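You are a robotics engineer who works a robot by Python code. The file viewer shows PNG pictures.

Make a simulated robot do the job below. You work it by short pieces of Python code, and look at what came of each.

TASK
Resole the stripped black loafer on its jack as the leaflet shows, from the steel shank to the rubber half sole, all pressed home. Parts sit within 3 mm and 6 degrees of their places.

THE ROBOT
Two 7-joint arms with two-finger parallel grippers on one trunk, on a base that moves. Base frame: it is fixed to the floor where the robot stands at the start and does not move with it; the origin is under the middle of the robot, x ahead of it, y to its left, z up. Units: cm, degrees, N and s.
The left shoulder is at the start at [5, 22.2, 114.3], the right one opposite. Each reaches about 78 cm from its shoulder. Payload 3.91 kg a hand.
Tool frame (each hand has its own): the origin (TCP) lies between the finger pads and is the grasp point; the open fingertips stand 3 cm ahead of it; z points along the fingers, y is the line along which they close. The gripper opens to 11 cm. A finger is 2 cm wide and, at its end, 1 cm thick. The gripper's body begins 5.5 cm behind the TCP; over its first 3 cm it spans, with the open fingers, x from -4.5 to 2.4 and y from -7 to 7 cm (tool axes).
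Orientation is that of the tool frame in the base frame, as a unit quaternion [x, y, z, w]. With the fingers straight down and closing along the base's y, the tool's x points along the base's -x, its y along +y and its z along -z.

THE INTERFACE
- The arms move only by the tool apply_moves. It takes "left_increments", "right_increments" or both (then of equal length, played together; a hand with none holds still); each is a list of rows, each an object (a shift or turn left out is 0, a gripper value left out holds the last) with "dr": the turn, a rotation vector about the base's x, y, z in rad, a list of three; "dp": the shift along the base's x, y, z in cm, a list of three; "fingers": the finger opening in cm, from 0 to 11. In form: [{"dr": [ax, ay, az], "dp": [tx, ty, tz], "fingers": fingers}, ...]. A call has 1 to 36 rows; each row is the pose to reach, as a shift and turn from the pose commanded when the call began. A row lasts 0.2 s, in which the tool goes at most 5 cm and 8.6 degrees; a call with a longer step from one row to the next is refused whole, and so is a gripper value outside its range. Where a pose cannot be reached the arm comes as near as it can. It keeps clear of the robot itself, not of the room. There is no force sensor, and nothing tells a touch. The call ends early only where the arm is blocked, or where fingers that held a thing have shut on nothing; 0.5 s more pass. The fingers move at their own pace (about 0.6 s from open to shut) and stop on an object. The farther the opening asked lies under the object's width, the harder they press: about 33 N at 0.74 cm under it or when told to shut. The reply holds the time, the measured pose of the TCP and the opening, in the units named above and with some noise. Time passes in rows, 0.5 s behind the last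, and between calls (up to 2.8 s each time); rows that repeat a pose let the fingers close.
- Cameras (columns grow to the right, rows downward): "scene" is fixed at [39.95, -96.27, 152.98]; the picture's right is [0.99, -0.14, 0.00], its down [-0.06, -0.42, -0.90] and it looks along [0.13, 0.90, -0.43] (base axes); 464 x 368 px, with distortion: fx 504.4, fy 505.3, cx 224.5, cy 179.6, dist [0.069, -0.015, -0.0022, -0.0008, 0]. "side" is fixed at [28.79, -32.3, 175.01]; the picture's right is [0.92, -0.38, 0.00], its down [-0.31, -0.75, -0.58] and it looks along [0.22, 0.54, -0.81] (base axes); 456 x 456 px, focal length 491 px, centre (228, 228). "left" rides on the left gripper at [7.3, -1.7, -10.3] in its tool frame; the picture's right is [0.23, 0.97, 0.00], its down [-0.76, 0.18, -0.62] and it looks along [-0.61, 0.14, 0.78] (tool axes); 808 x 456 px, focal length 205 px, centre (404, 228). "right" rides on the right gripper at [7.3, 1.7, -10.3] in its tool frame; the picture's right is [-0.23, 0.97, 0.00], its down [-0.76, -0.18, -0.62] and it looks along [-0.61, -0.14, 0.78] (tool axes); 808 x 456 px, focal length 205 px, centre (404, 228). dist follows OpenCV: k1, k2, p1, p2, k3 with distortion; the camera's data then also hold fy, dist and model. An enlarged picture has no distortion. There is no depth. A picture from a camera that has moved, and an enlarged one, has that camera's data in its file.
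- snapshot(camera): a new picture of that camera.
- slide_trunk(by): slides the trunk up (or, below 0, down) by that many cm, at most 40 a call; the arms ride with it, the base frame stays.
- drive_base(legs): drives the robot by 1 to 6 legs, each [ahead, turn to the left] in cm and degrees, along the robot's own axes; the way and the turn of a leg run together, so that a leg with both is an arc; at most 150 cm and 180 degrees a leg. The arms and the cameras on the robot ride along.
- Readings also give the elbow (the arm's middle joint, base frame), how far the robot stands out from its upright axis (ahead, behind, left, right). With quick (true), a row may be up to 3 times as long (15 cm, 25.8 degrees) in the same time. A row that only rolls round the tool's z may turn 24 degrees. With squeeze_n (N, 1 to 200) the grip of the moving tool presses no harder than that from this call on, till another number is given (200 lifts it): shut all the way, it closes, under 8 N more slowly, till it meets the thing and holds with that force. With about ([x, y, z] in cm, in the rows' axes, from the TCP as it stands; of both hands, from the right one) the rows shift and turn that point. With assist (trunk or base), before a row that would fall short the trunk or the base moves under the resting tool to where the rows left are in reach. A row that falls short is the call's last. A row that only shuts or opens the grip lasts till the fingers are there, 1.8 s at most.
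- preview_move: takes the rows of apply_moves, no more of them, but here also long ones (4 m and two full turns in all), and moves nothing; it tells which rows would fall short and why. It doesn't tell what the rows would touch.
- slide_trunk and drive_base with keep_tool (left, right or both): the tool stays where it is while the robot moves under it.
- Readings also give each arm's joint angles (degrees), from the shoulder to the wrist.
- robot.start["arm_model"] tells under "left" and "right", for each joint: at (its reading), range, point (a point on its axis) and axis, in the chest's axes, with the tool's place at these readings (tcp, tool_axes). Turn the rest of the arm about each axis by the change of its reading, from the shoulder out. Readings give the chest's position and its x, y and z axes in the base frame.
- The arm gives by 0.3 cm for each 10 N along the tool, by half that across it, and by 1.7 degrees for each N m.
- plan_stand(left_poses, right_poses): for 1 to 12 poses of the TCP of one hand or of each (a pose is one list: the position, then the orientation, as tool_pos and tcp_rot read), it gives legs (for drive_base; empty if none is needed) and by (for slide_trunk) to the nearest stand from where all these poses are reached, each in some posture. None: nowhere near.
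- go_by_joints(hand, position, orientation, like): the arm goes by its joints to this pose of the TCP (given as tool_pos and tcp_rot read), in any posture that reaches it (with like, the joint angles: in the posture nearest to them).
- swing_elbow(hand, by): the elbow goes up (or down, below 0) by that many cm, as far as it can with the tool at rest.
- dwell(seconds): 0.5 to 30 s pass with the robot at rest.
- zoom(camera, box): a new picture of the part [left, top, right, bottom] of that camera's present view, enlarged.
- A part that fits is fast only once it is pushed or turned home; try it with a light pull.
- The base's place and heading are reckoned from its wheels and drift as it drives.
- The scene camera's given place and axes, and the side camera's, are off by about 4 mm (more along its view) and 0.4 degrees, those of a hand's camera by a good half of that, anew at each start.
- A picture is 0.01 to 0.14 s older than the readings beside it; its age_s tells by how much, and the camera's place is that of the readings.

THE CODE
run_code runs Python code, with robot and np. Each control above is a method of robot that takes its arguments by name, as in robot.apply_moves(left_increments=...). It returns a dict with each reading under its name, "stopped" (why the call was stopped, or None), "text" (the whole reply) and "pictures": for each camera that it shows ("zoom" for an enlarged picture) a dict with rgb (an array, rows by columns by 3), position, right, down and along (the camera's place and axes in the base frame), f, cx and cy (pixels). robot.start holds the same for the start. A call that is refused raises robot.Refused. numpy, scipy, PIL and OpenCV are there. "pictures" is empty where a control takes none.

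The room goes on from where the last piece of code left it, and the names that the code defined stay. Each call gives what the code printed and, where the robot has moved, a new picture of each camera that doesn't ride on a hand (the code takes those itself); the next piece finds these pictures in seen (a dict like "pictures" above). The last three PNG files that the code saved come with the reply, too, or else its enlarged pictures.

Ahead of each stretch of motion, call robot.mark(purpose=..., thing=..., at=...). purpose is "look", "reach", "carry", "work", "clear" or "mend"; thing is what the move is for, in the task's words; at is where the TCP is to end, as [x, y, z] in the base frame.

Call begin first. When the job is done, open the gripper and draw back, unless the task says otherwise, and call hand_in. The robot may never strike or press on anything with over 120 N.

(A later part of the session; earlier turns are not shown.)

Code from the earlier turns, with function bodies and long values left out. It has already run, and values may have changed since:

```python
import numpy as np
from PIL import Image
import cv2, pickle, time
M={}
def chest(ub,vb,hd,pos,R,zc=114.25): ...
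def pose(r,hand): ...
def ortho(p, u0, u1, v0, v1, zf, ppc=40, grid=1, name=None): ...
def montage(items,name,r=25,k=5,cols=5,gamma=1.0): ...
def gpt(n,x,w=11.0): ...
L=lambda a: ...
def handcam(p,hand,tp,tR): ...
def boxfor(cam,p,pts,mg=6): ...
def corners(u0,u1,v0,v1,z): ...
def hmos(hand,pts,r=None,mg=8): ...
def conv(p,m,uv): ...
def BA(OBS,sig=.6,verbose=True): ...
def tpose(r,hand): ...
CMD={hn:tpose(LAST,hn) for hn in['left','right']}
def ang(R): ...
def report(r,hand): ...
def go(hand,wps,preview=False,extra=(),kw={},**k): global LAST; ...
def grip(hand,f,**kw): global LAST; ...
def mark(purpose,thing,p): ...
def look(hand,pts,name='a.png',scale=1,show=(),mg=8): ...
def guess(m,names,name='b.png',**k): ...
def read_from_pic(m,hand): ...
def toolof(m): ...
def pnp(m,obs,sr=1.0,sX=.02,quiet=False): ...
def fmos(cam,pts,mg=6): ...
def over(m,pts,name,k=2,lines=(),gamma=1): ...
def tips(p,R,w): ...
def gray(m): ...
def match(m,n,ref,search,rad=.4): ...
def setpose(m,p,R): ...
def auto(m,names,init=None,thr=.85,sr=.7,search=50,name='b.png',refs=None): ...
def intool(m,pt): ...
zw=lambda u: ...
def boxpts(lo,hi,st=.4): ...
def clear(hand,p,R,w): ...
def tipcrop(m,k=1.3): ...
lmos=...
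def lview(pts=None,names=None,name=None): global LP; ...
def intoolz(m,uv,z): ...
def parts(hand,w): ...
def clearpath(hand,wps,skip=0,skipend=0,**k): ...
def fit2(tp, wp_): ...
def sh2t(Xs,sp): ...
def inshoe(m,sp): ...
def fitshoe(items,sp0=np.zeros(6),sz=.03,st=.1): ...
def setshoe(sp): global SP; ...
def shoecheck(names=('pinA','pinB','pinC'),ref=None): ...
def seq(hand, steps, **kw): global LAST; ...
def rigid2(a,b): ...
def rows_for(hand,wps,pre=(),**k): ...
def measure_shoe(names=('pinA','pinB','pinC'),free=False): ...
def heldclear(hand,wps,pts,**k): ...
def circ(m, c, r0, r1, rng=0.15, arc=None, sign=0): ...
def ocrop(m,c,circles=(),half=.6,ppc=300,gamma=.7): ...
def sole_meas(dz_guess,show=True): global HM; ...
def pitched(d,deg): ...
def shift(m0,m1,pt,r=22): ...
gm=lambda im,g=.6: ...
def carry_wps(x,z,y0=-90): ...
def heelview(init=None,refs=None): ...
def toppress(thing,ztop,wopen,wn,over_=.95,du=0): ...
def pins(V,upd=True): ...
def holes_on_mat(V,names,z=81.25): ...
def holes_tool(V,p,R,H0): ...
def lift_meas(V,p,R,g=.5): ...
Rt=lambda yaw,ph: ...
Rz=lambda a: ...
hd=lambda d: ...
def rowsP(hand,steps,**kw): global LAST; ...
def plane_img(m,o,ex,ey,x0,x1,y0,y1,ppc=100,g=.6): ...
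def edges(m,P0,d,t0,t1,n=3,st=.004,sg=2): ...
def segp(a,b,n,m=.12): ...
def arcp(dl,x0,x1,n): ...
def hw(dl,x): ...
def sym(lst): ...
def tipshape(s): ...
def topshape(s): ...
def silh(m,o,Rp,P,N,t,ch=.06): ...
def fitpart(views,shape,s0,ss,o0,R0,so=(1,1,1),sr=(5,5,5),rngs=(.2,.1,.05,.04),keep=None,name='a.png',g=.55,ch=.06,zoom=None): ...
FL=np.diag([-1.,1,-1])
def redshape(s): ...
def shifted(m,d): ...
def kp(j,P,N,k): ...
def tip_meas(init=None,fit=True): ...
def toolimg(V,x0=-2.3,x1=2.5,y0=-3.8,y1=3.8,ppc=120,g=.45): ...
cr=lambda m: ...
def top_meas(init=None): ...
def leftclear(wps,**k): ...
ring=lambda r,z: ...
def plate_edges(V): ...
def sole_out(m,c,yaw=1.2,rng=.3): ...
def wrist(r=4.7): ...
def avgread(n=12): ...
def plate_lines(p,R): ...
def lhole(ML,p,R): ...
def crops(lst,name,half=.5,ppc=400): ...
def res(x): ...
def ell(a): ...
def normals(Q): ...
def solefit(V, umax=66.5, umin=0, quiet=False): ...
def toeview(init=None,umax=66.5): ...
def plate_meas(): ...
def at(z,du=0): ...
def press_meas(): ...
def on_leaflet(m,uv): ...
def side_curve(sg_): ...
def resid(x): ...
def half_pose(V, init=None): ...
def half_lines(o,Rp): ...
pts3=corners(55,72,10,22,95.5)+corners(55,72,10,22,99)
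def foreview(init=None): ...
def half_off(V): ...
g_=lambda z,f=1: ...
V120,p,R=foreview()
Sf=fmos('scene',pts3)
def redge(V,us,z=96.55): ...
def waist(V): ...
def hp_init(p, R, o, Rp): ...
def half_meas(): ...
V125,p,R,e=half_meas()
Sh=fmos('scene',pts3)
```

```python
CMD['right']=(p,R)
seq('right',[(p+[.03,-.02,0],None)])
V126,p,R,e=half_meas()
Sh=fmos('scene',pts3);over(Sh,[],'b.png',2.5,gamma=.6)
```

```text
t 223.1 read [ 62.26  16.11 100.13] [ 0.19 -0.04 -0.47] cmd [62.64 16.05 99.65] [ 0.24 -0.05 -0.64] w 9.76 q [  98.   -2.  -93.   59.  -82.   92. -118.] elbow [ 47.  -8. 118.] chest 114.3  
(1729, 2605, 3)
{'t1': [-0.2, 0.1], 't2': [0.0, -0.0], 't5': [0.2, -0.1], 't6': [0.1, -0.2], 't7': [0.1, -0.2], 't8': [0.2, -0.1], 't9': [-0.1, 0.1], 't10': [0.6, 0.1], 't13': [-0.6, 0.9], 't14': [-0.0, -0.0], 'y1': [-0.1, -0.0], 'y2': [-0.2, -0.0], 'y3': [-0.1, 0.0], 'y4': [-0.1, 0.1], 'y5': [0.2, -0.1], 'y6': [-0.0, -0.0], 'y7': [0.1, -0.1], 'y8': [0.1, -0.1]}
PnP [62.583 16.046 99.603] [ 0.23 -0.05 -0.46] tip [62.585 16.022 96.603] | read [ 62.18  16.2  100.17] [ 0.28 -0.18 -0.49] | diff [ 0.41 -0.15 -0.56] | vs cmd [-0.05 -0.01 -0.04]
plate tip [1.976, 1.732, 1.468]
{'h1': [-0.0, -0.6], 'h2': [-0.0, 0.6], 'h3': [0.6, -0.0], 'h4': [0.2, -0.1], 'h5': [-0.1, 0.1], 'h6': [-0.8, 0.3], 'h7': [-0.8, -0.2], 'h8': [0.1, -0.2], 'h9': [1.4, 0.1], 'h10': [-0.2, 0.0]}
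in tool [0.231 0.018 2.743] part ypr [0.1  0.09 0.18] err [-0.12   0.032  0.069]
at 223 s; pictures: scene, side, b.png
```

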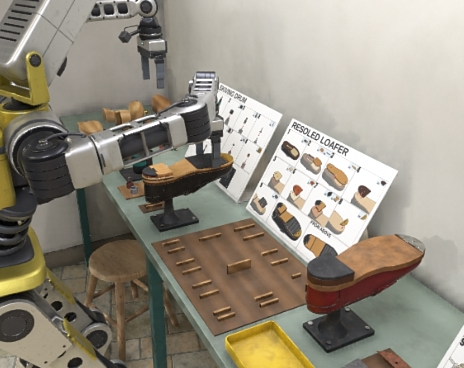

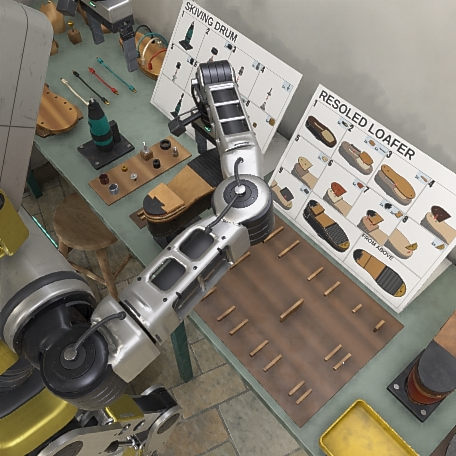

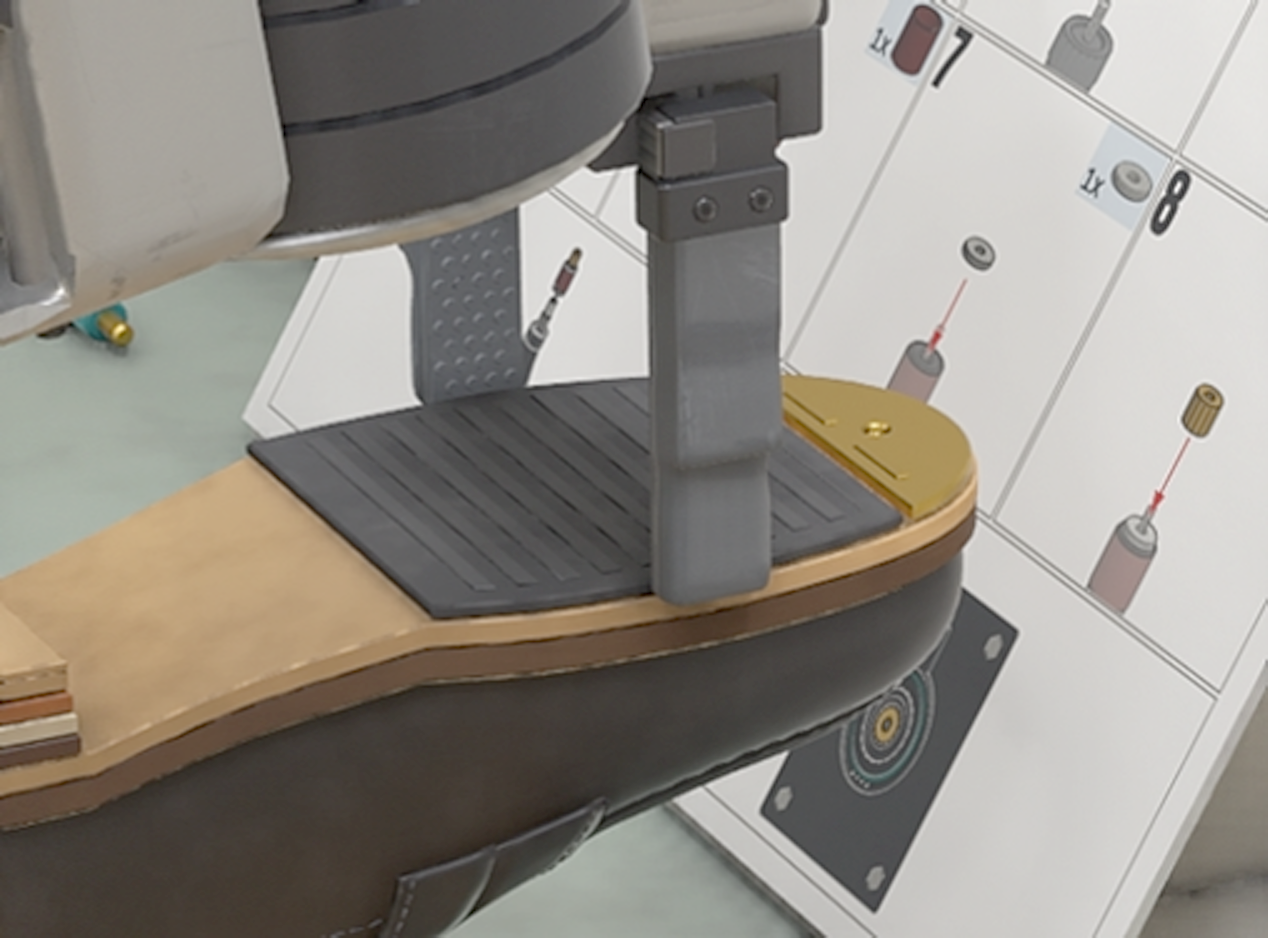

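```python
CMD['right']=(p,R)
seq('right',[(p+[.09,-.02,.05],None)])
V127,p,R,e=half_meas()
print([circ(V127,np.array([68.62,15.72,z]),.28,.3,rng=.15)[0].round(3) for z in(96.85,)])
Sh=fmos('scene',pts3);over(Sh,[],'b.png',2.5,gamma=.6)
print('plate hole',shift(Sf,Sh,[68.56,15.9,96.85],9))
```

```text
t 223.6 read [ 62.25  16.08 100.12] [ 0.42  0.07 -0.45] cmd [62.67 16.03 99.65] [ 0.23 -0.05 -0.46] w 9.76 q [  98.   -2.  -93.   59.  -82.   92. -118.] elbow [ 47.  -8. 118.] chest 114.3  

Python died in this piece (out of memory, or a crash in a library). The names are as they were before it; the robot is as its last call left it.
at 224 s; pictures: scene, side, 2844_zoom.png, 2845_zoom.png, 2846_zoom.png
```

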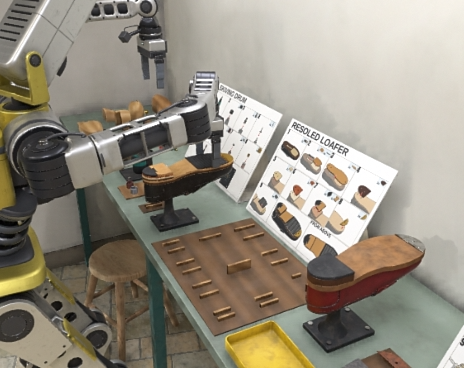

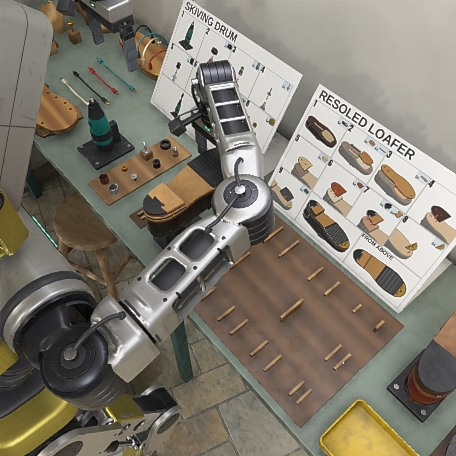

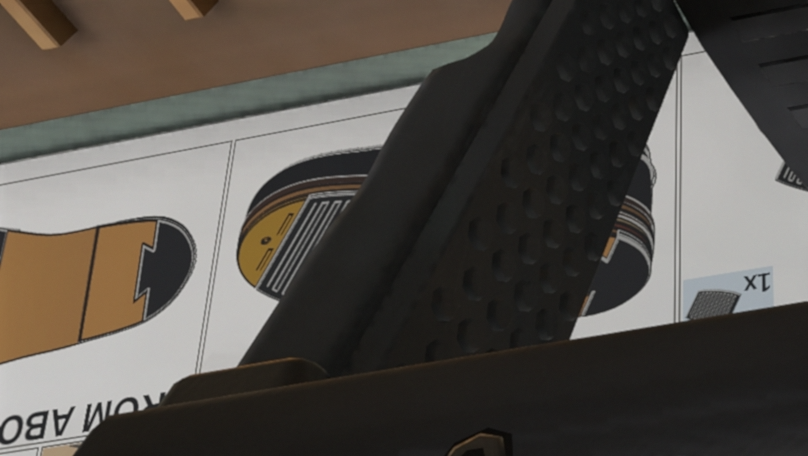

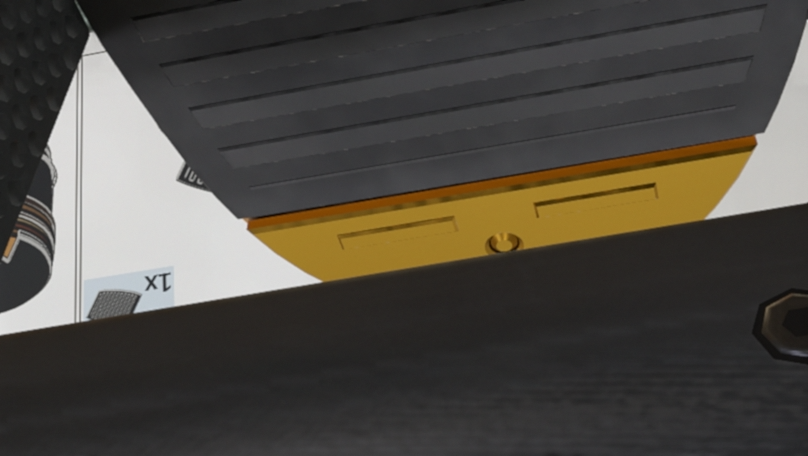

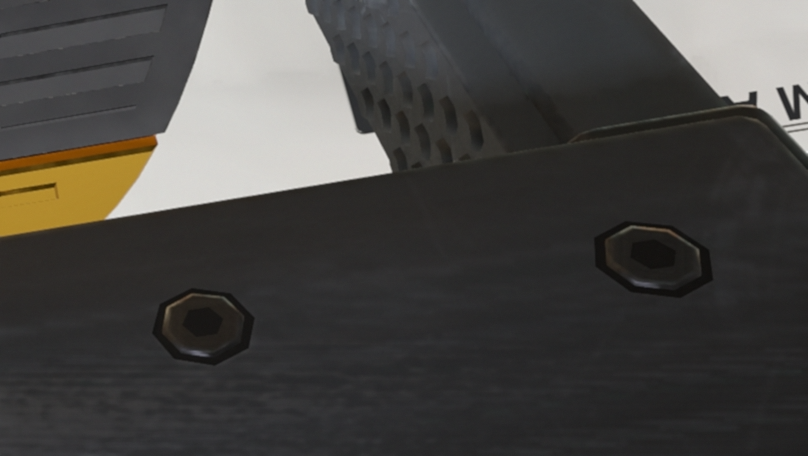

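```python
import gc,resource
keepV={'V101','V108','V110','V112r','V113','V120','V49','Sf','S4_','S8','SD8','MLt','MLf'}
ids={id(globals()[k]) for k in keepV if k in globals()}|{id(M[k]) for k in('scene','side','left3')}
n=0
for k,v in list(globals().items()):
    if isinstance(v,dict) and 'rgb' in v and id(v) not in ids:
        for kk in [kk for kk,x in v.items() if isinstance(x,np.ndarray) and x.size>10000]: n+=v[kk].nbytes;del v[kk]
gc.collect();print(n/1e6,'MB freed',resource.getrusage(resource.RUSAGE_SELF).ru_maxrss/1e3)
CMD['right']=(p+[.09,-.02,.05],R)
V127,p,R,e=half_meas()
print([circ(V127,np.array([68.62,15.72,z]),.28,.3,rng=.15)[0].round(3) for z in(96.85,)])
Sh=fmos('scene',pts3);over(Sh,[],'b.png',2.5,gamma=.6)
print('plate hole',shift(Sf,Sh,[68.56,15.9,96.85],9))
```

```text
7062.512169 MB freed 7786.368
(1729, 2605, 3)
{'t1': [-0.1, 0.1], 't2': [-0.1, 0.2], 't5': [0.2, -0.1], 't6': [0.1, -0.2], 't7': [-0.1, 0.0], 't8': [0.4, -0.2], 't9': [-0.1, 0.0], 't10': [0.5, -0.4], 't13': [-0.5, 0.8], 't14': [-0.0, -0.0], 'y1': [-0.2, 0.0], 'y2': [-0.2, 0.0], 'y3': [-0.2, 0.0], 'y4': [0.0, 0.0], 'y5': [0.2, -0.0], 'y6': [0.0, 0.0], 'y7': [-0.0, -0.1], 'y8': [0.1, -0.1]}
PnP [62.612 16.033 99.604] [ 0.27  0.04 -0.38] tip [62.61  16.013 96.604] | read [ 62.18  16.12 100.15] [ 0.3   0.08 -0.53] | diff [ 0.43 -0.09 -0.54] | vs cmd [-0.06  0.01 -0.05]
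plate tip [1.512, 1.792, 1.468]
{'h1': [-0.1, -0.6], 'h2': [0.5, 0.2], 'h3': [0.3, 0.1], 'h4': [0.2, -0.3], 'h5': [-0.0, 0.1], 'h6': [-1.0, 0.2], 'h7': [-1.8, 0.0], 'h8': [0.2, -0.1], 'h9': [2.2, 0.1], 'h10': [-0.3, 0.1]}
in tool [0.229 0.026 2.765] part ypr [0.1  0.01 0.37] err [-0.093  0.029  0.049]
[array([68.608, 15.72 , 96.85 ])]
plate hole (array([0., 0.]), 1.0)
at 224 s; pictures: b.png
```

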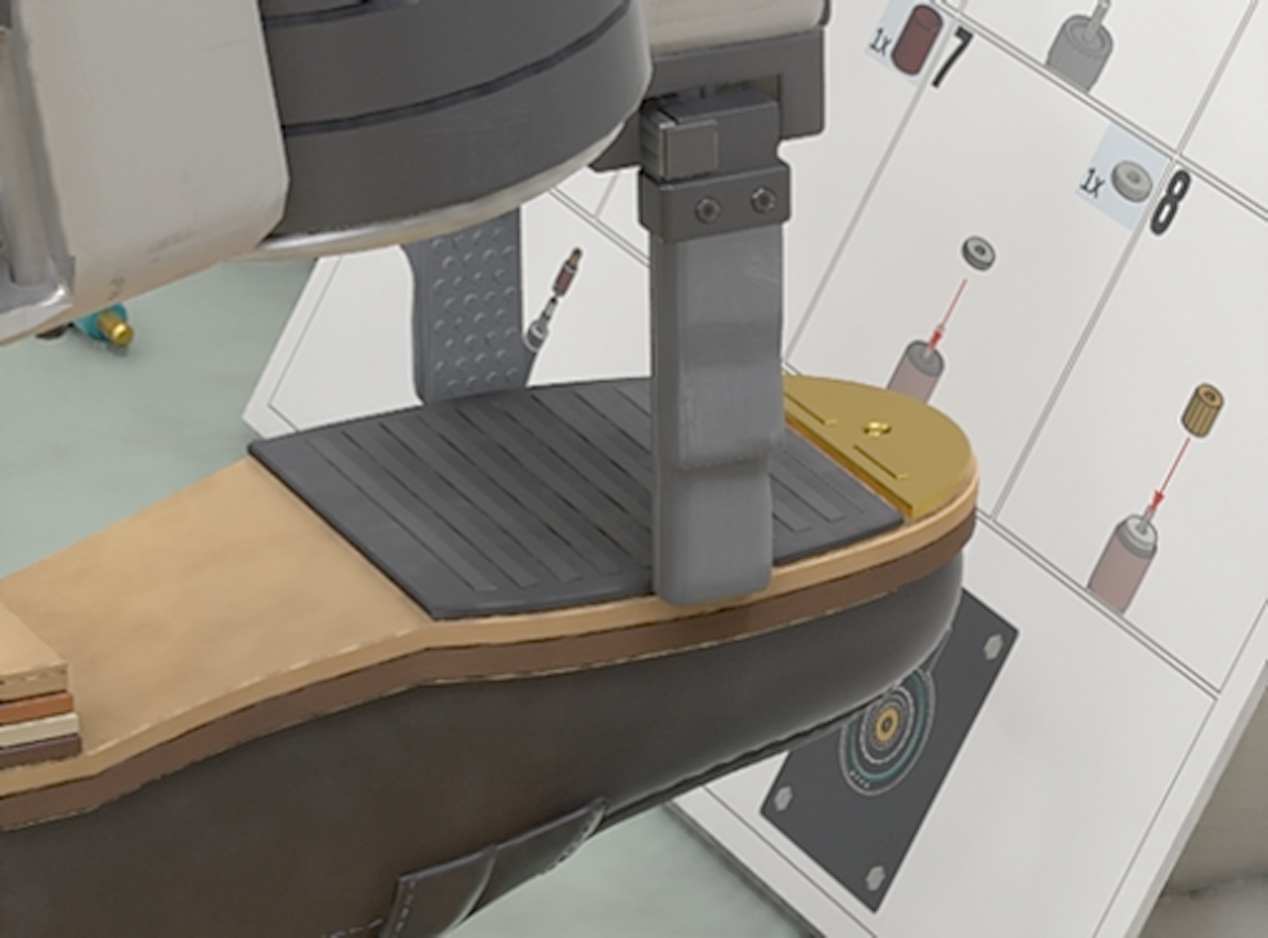

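```python
CMD['right']=(p,R)
seq('right',[(p+[.035,-.01,.05],None)])
V128,p,R,e=half_meas()
Sh=fmos('scene',pts3);over(Sh,[],'b.png',2.5,gamma=.6)
print('plate hole',shift(Sf,Sh,[68.56,15.9,96.85],9))
```

```text
t 223.9 read [ 62.26  16.08 100.13] [ 0.42  0.3  -0.42] cmd [62.65 16.02 99.65] [ 0.27  0.04 -0.38] w 9.76 q [  98.   -2.  -93.   59.  -82.   92. -118.] elbow [ 47.  -8. 118.] chest 114.3  
(1731, 2593, 3)
{'t1': [-0.3, 0.1], 't2': [-0.1, 0.2], 't5': [0.0, 0.1], 't6': [0.2, -0.2], 't7': [-0.2, -0.1], 't8': [0.3, -0.2], 't9': [-0.0, 0.1], 't10': [0.3, -0.3], 't13': [-0.4, 0.5], 't14': [-0.0, 0.1], 'y1': [-0.1, -0.0], 'y2': [-0.2, 0.0], 'y3': [-0.1, 0.0], 'y4': [-0.1, 0.0], 'y5': [0.1, 0.0], 'y6': [0.1, -0.1], 'y7': [0.1, -0.2], 'y8': [0.2, -0.1]}
PnP [62.647 16.034 99.613] [ 0.32  0.12 -0.41] tip [62.641 16.013 96.613] | read [ 62.19  16.11 100.15] [ 0.37  0.11 -0.55] | diff [ 0.46 -0.08 -0.54] | vs cmd [-0.    0.01 -0.04]
plate tip [1.66, 1.72, 1.452]
{'h1': [-0.4, -0.4], 'h2': [0.6, 0.3], 'h3': [0.4, 0.2], 'h4': [0.2, -0.1], 'h5': [-0.1, -0.1], 'h6': [-0.9, 0.3], 'h7': [-1.1, -0.4], 'h8': [0.2, -0.0], 'h9': [2.3, 0.1], 'h10': [-0.3, 0.1]}
in tool [0.239 0.024 2.763] part ypr [0.1  0.09 0.42] err [-0.073  0.027  0.06 ]
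plate hole (array([0.018, 0.   ]), 0.98)
at 224 s; pictures: scene, side, b.png
```

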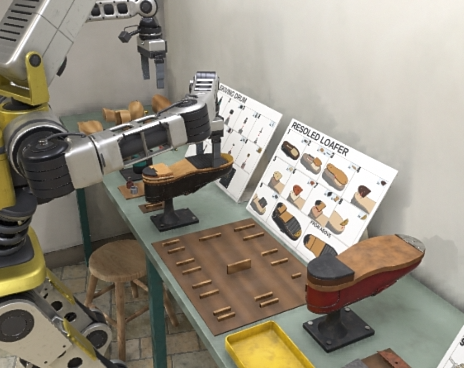

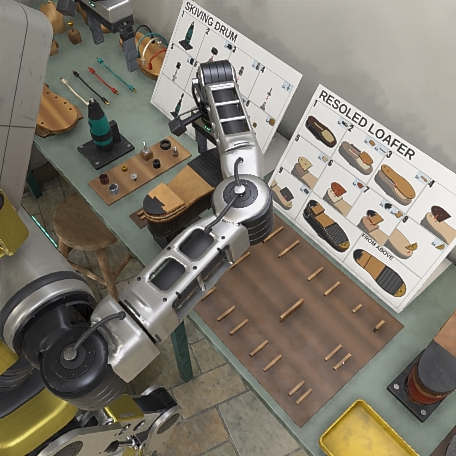

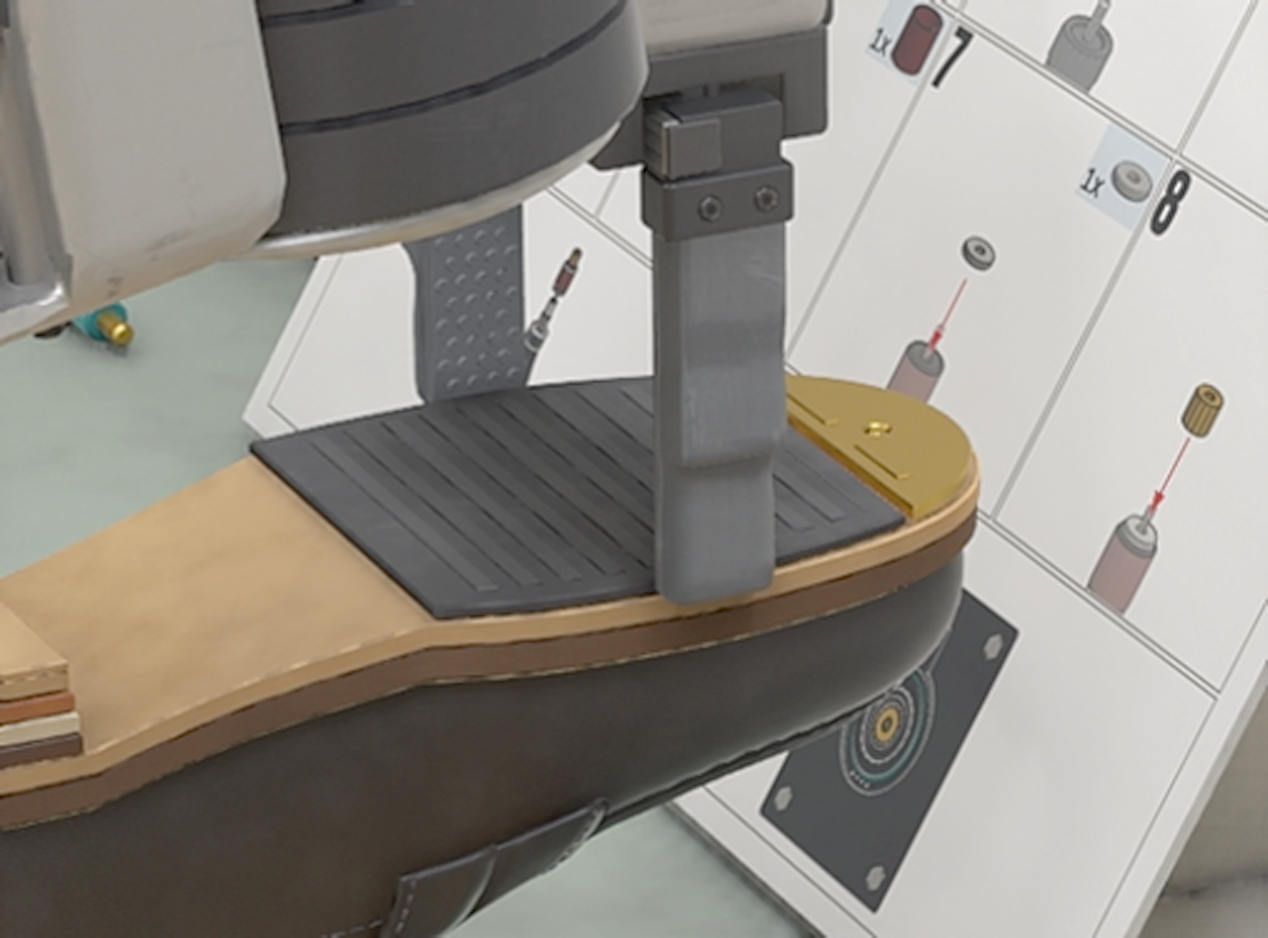

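```python
for nm,pt,r_ in [('plate hole',[68.56,15.9,96.85],9),('plate corner',[67.45,12.1,96.7],9),('toe',[70.1,15,95.8],12),('kink',[57.3,11.8,95.7],10),('heel front',[50.7,12.9,96],8),('half rear near',[57.6,11.97,96.8],9),('half rear far',[57.6,20.6,96.8],9)]:
    try: print(nm,shift(Sf,Sh,pt,r_))
    except Exception as ex: print(nm,'x')
a=gm(Sf['rgb'][130:290,80:410],.55);b=gm(Sh['rgb'][130:290,80:410],.55)
Image.fromarray(cv2.resize(np.vstack([a,b]),None,fx=5.5,fy=5.5,interpolation=cv2.INTER_CUBIC)).save('a.png')
MLh=lmos(pts3);over(MLh,[],'b.png',1.6,gamma=.6)
Image.fromarray(gm(ortho(V128,56,71,9.5,22.5,96.83,ppc=100,grid=1),.6)).save('c.png')
print(circ(V128,np.array([68.62,15.72,96.85]),.28,.3,rng=.15)[0],redge(V128,[57.0,57.2,57.4]),redge(V120,[57.0,57.2,57.4]))
pp,RR=toolof(V120);o_,R_=half_pose(V120,hp_init(pp,RR,np.array([62.45,16.14,96.8]),Rz(-.3)));print('flush ref',pp+RR@o_,ang(RR@R_@FL))
```

```text
plate hole (array([0.018, 0.   ]), 0.98)
plate corner (array([0.029, 0.006]), 0.98)
toe (array([0.036, 0.   ]), 0.99)
kink (array([0.029, 0.   ]), 0.99)
heel front (array([ 0.079, -0.017]), 0.98)
half rear near (array([0.017, 0.029]), 0.99)
half rear far (array([0.   , 0.036]), 0.99)
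[68.605 15.702 96.85 ] [11.982 11.902 11.826] [11.99  11.914 11.834]
{'h1': [0.1, -0.4], 'h2': [-0.0, 0.3], 'h3': [0.5, 0.2], 'h4': [0.1, -0.1], 'h5': [-0.0, -0.0], 'h6': [-1.2, 0.2], 'h7': [-1.2, -0.2], 'h8': [0.1, 0.0], 'h9': [2.0, -0.0], 'h10': [0.0, 0.0]}
flush ref [62.44755152 16.12940783 96.85124731] [-0.15  0.06  0.41]
at 224 s; pictures: a.png, b.png, c.png
```

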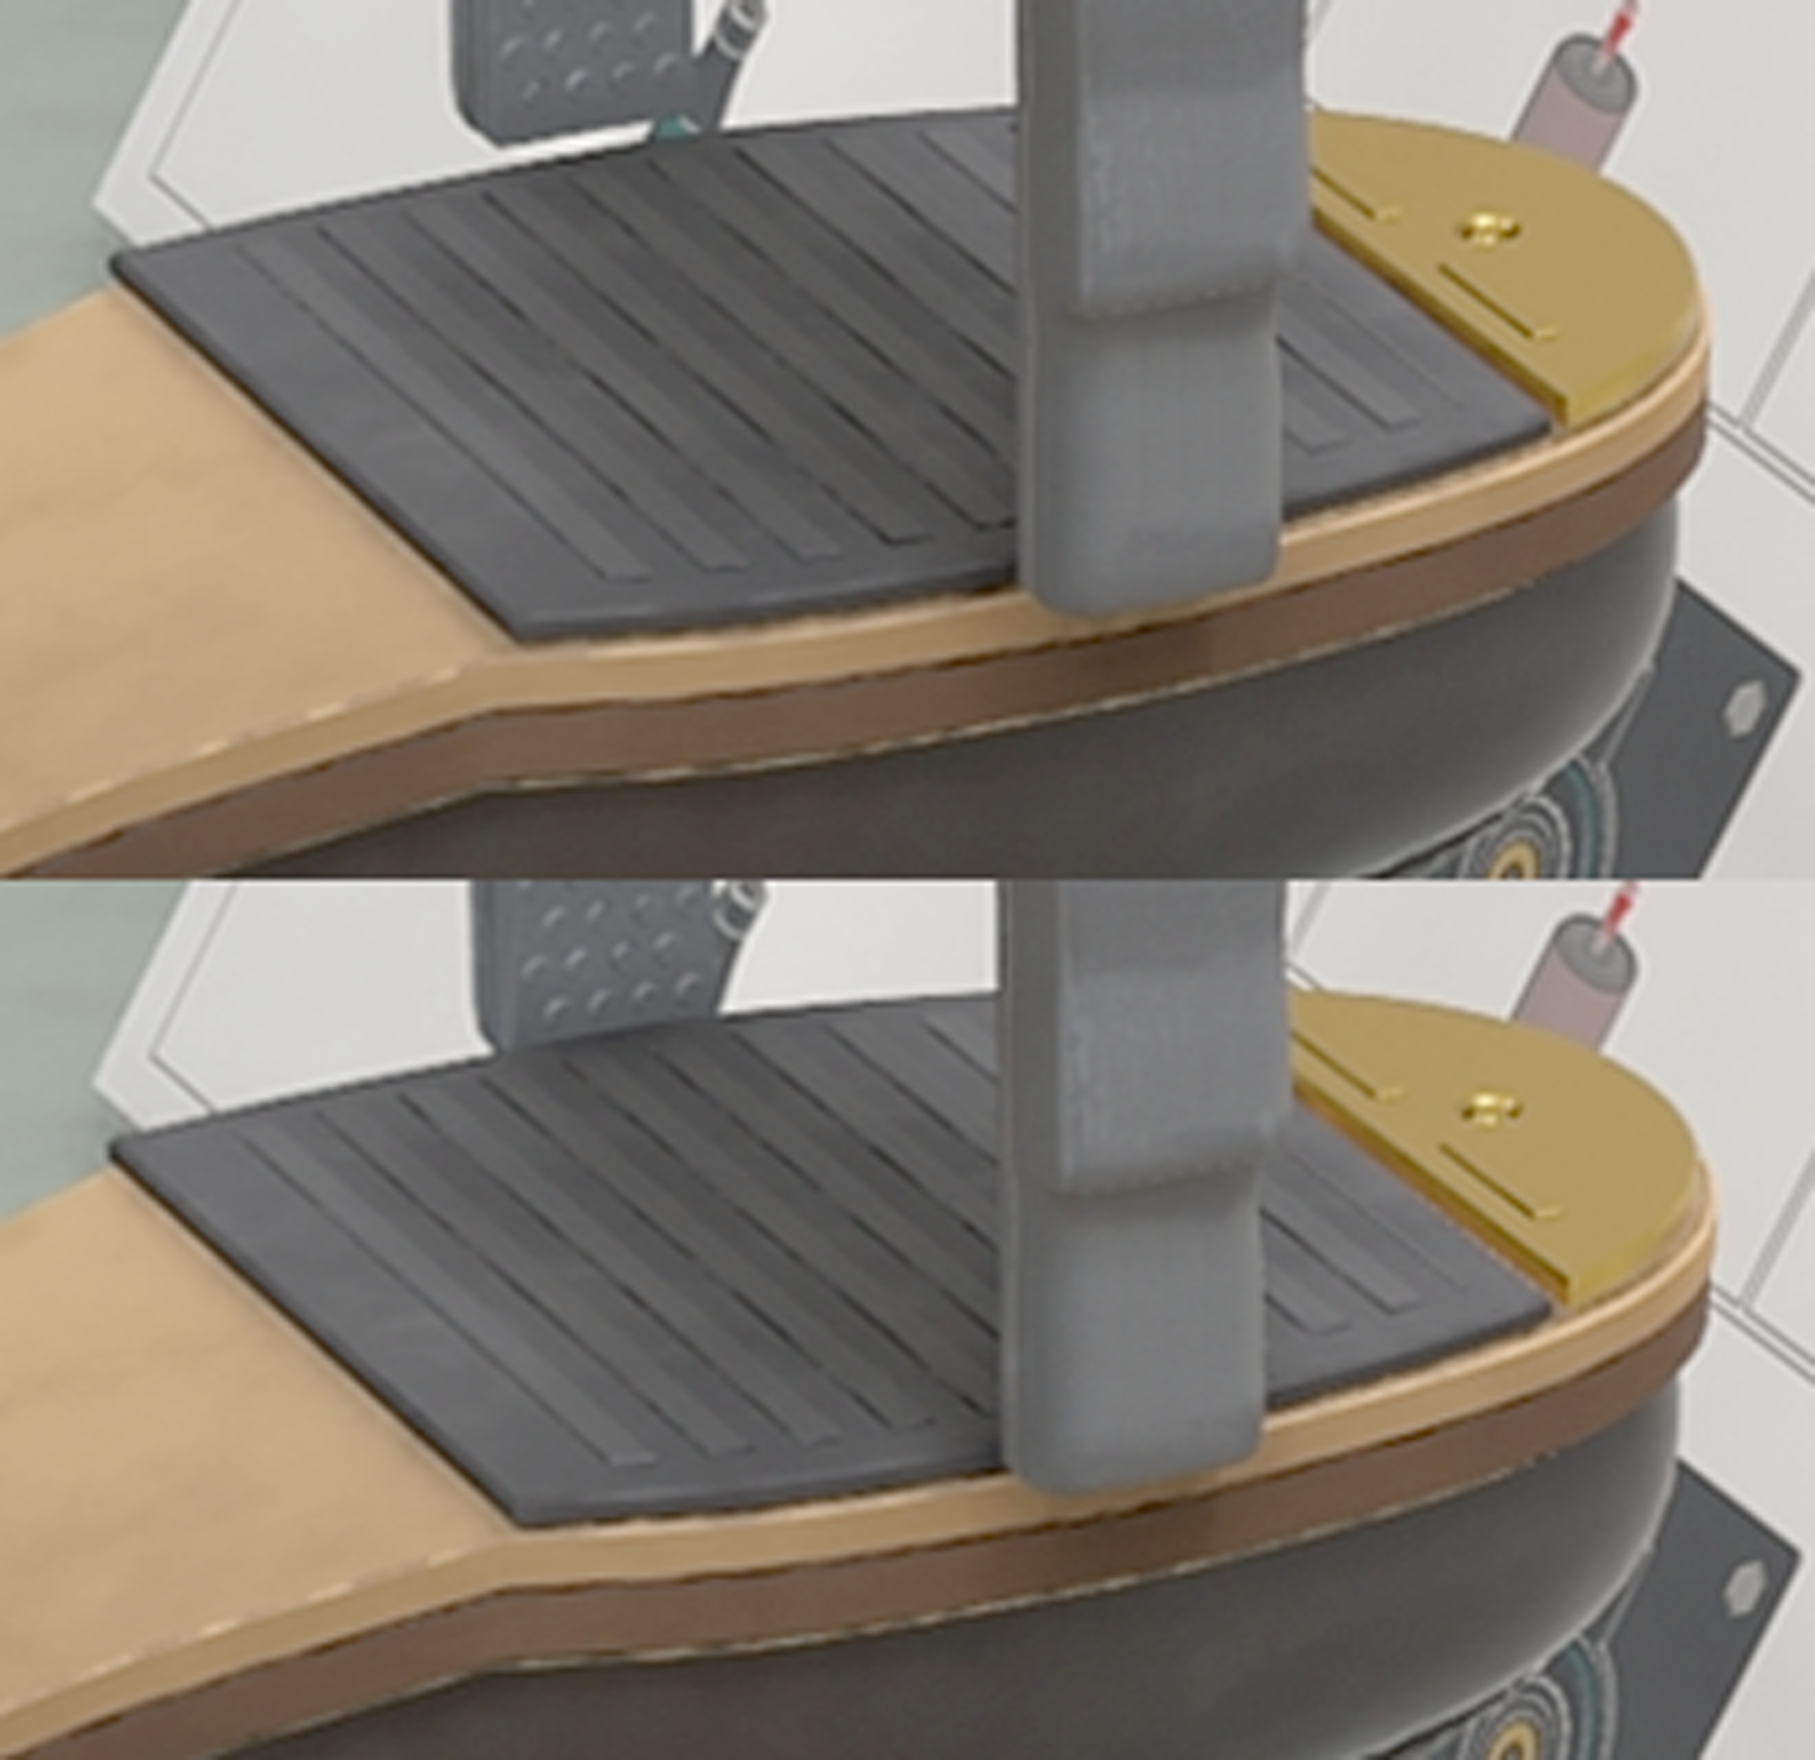

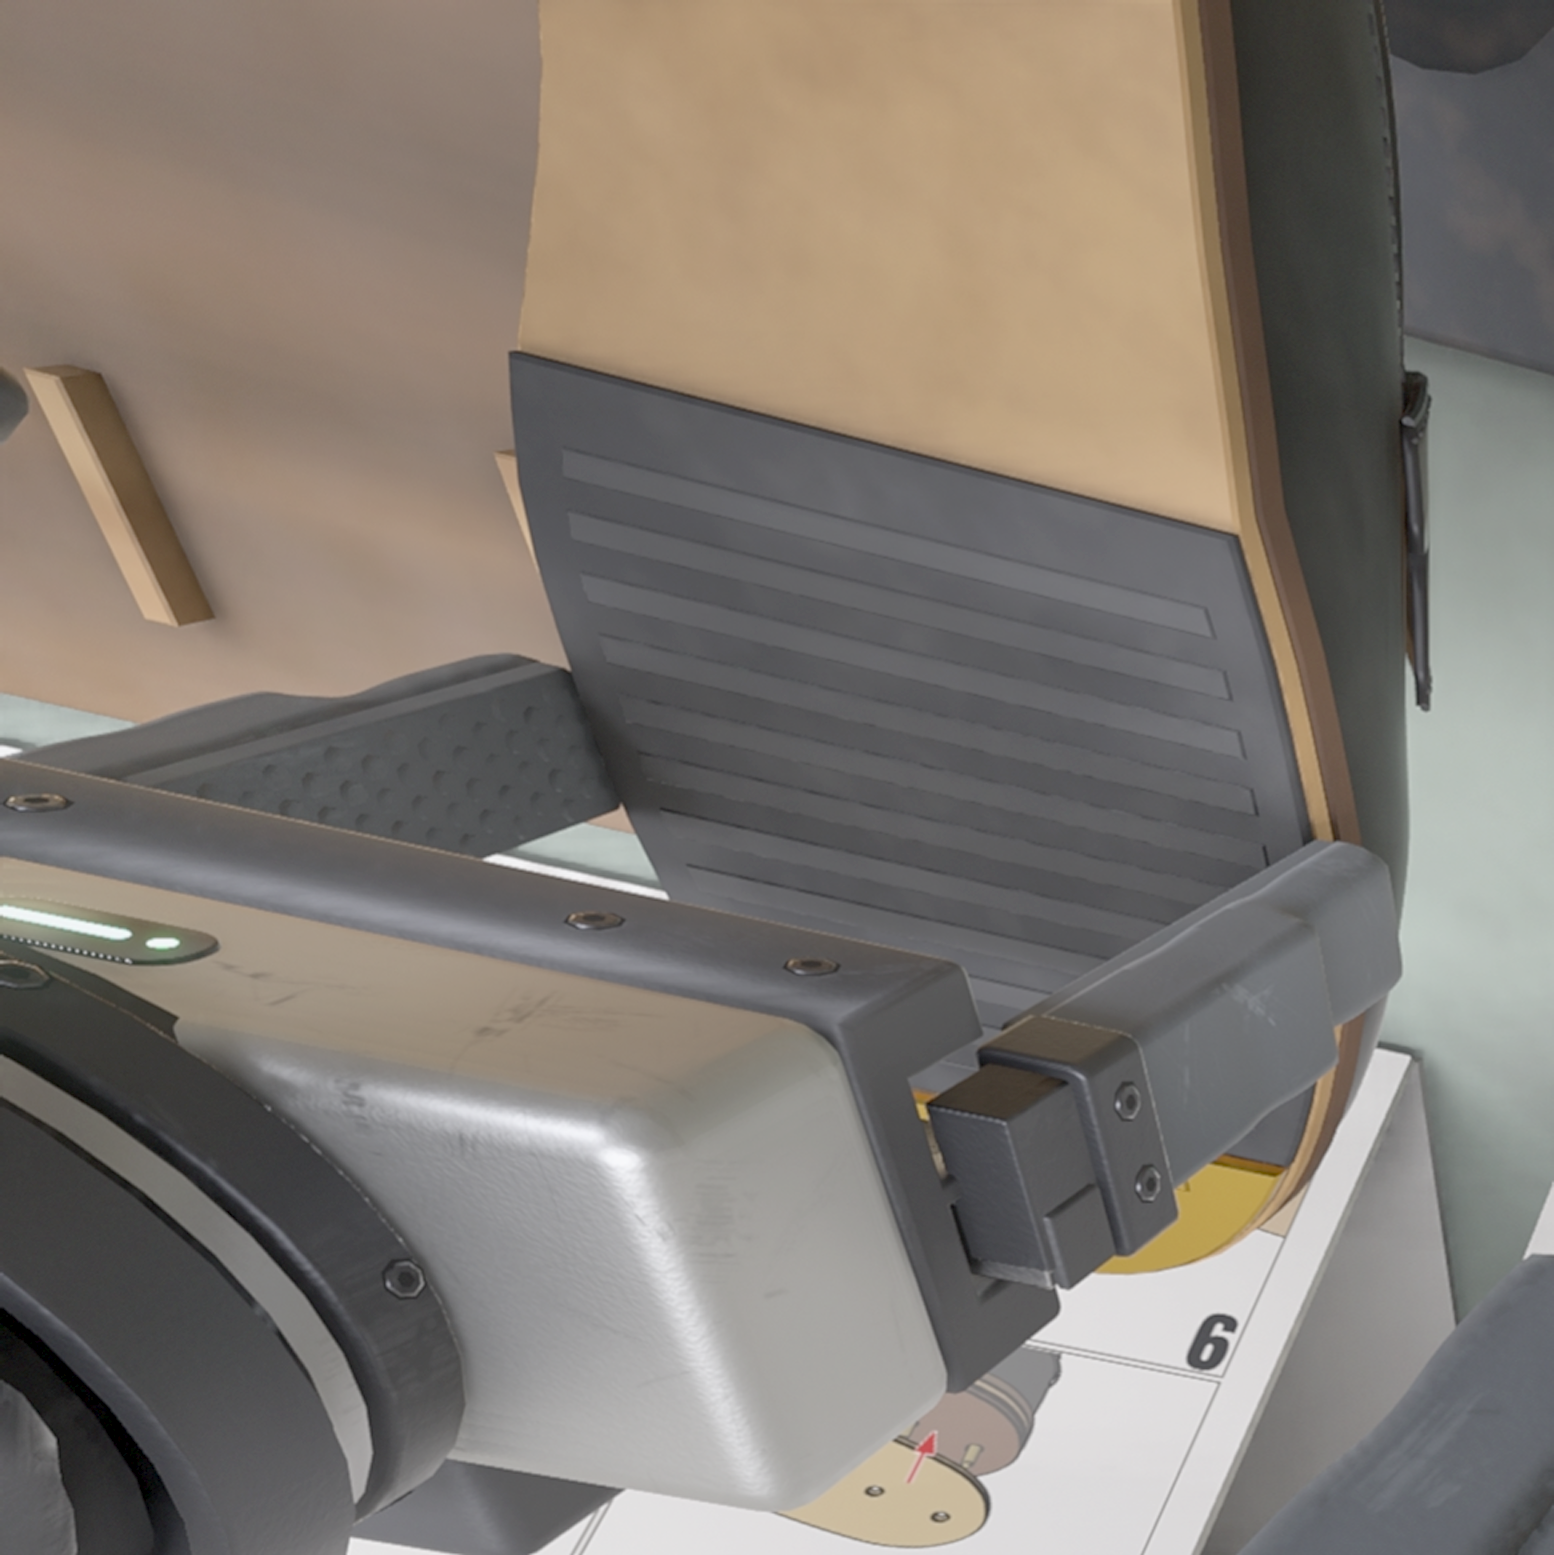

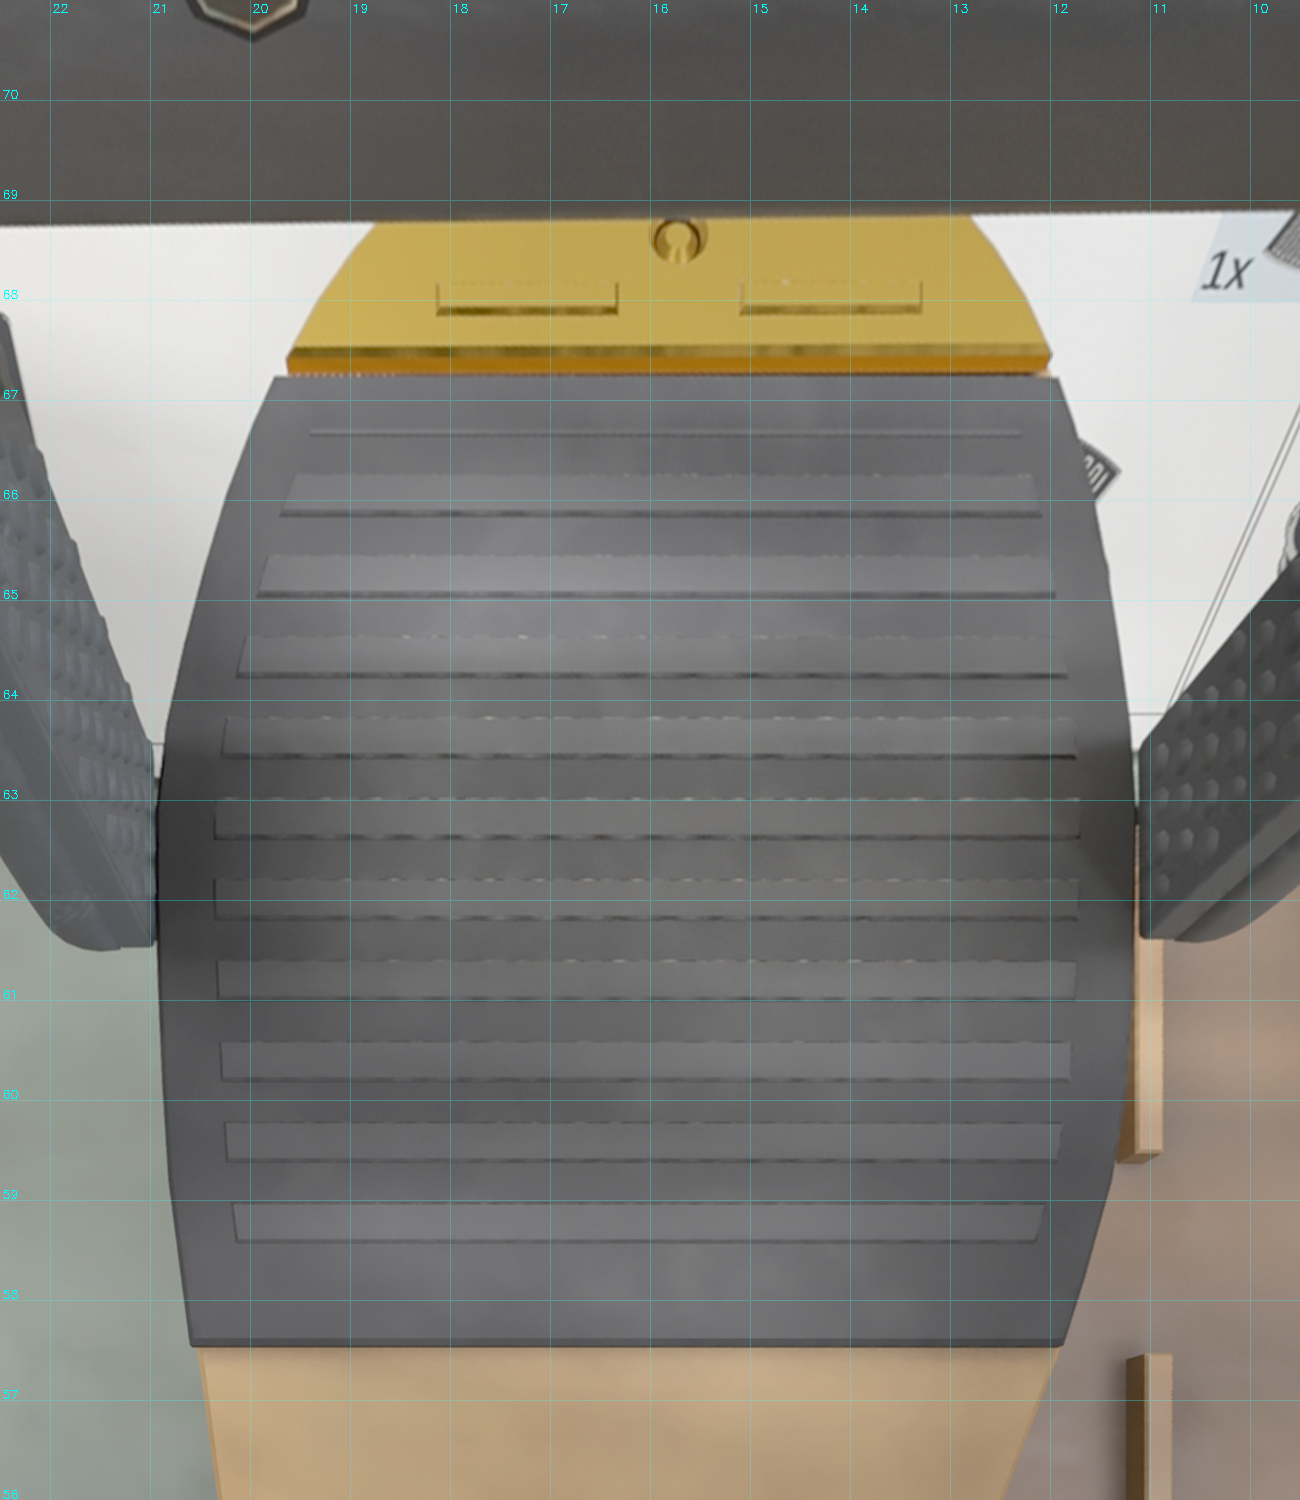

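```python
oG=np.array([62.495,16.01,96.85])
CMD['right']=(p,R)
try: seq('right',[(p+[0,0,.12],None)],squeeze_n=2)
except RuntimeError: CMD['right']=(p+[0,0,.12],R)
V129,p,R,e=half_meas()
Si=fmos('scene',pts3)
for nm,pt,r_ in [('plate hole',[68.56,15.9,96.85],9),('toe',[70.1,15,95.8],12),('kink',[57.3,11.8,95.7],10),('heel front',[50.7,12.9,96],8),('half rear near',[57.6,11.97,96.8],9),('half rear far',[57.6,20.6,96.8],9)]: print(nm,shift(Sh,Si,pt,r_))
a=gm(Sh['rgb'][130:290,80:410],.55);b=gm(Si['rgb'][130:290,80:410],.55)
Image.fromarray(cv2.resize(np.vstack([a,b]),None,fx=5.5,fy=5.5,interpolation=cv2.INTER_CUBIC)).save('a.png')
```

```text
t 224.5 read [ 62.37  15.82 100.2 ] [ 0.19  0.01 -0.81] cmd [62.65 16.03 99.73] [ 0.32  0.12 -0.41] w 9.75 q [  98.   -2.  -93.   59.  -82.   92. -118.] elbow [ 47.  -8. 118.] chest 114.31  
(1718, 2615, 3)
{'t1': [-0.2, 0.1], 't2': [-0.1, 0.0], 't5': [0.1, 0.0], 't6': [0.1, -0.0], 't7': [-0.1, 0.2], 't8': [0.3, -0.2], 't9': [-0.1, 0.1], 't10': [0.5, -0.4], 't13': [-0.3, 0.3], 't14': [-0.0, 0.1], 'y1': [-0.1, -0.0], 'y2': [-0.1, -0.1], 'y3': [-0.2, 0.1], 'y4': [-0.1, 0.1], 'y5': [0.2, -0.0], 'y6': [0.0, 0.1], 'y7': [-0.0, -0.1], 'y8': [0.1, -0.1]}
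PnP [62.787 15.824 99.803] [ 0.18 -0.01 -0.69] tip [62.787 15.788 96.803] | read [ 62.46  16.02 100.34] [ 0.17 -0.09 -0.8 ] | diff [ 0.32 -0.2  -0.53] | vs cmd [ 0.14 -0.21  0.07]
plate tip [1.776, 1.624, 2.016]
{'h1': [-0.3, -0.8], 'h2': [0.0, 0.4], 'h3': [4.0, 0.0], 'h4': [0.4, -0.1], 'h5': [-0.4, -0.0], 'h6': [-1.2, 0.4], 'h7': [-1.0, -0.4], 'h8': [0.3, -0.0], 'h9': [1.7, 0.4], 'h10': [-0.5, 0.1]}
in tool [0.247 0.023 2.789] part ypr [-0.09 -0.02  0.52] err [ 0.045 -0.197  0.164]
plate hole (array([0., 0.]), 1.0)
toe (array([-0.006, -0.006]), 1.0)
kink (array([0., 0.]), 1.0)
heel front (array([0., 0.]), 0.99)
half rear near (array([ 0.194, -0.006]), 0.94)
half rear far (array([ 0.169, -0.048]), 0.88)
at 224 s; pictures: scene, side, a.png
```

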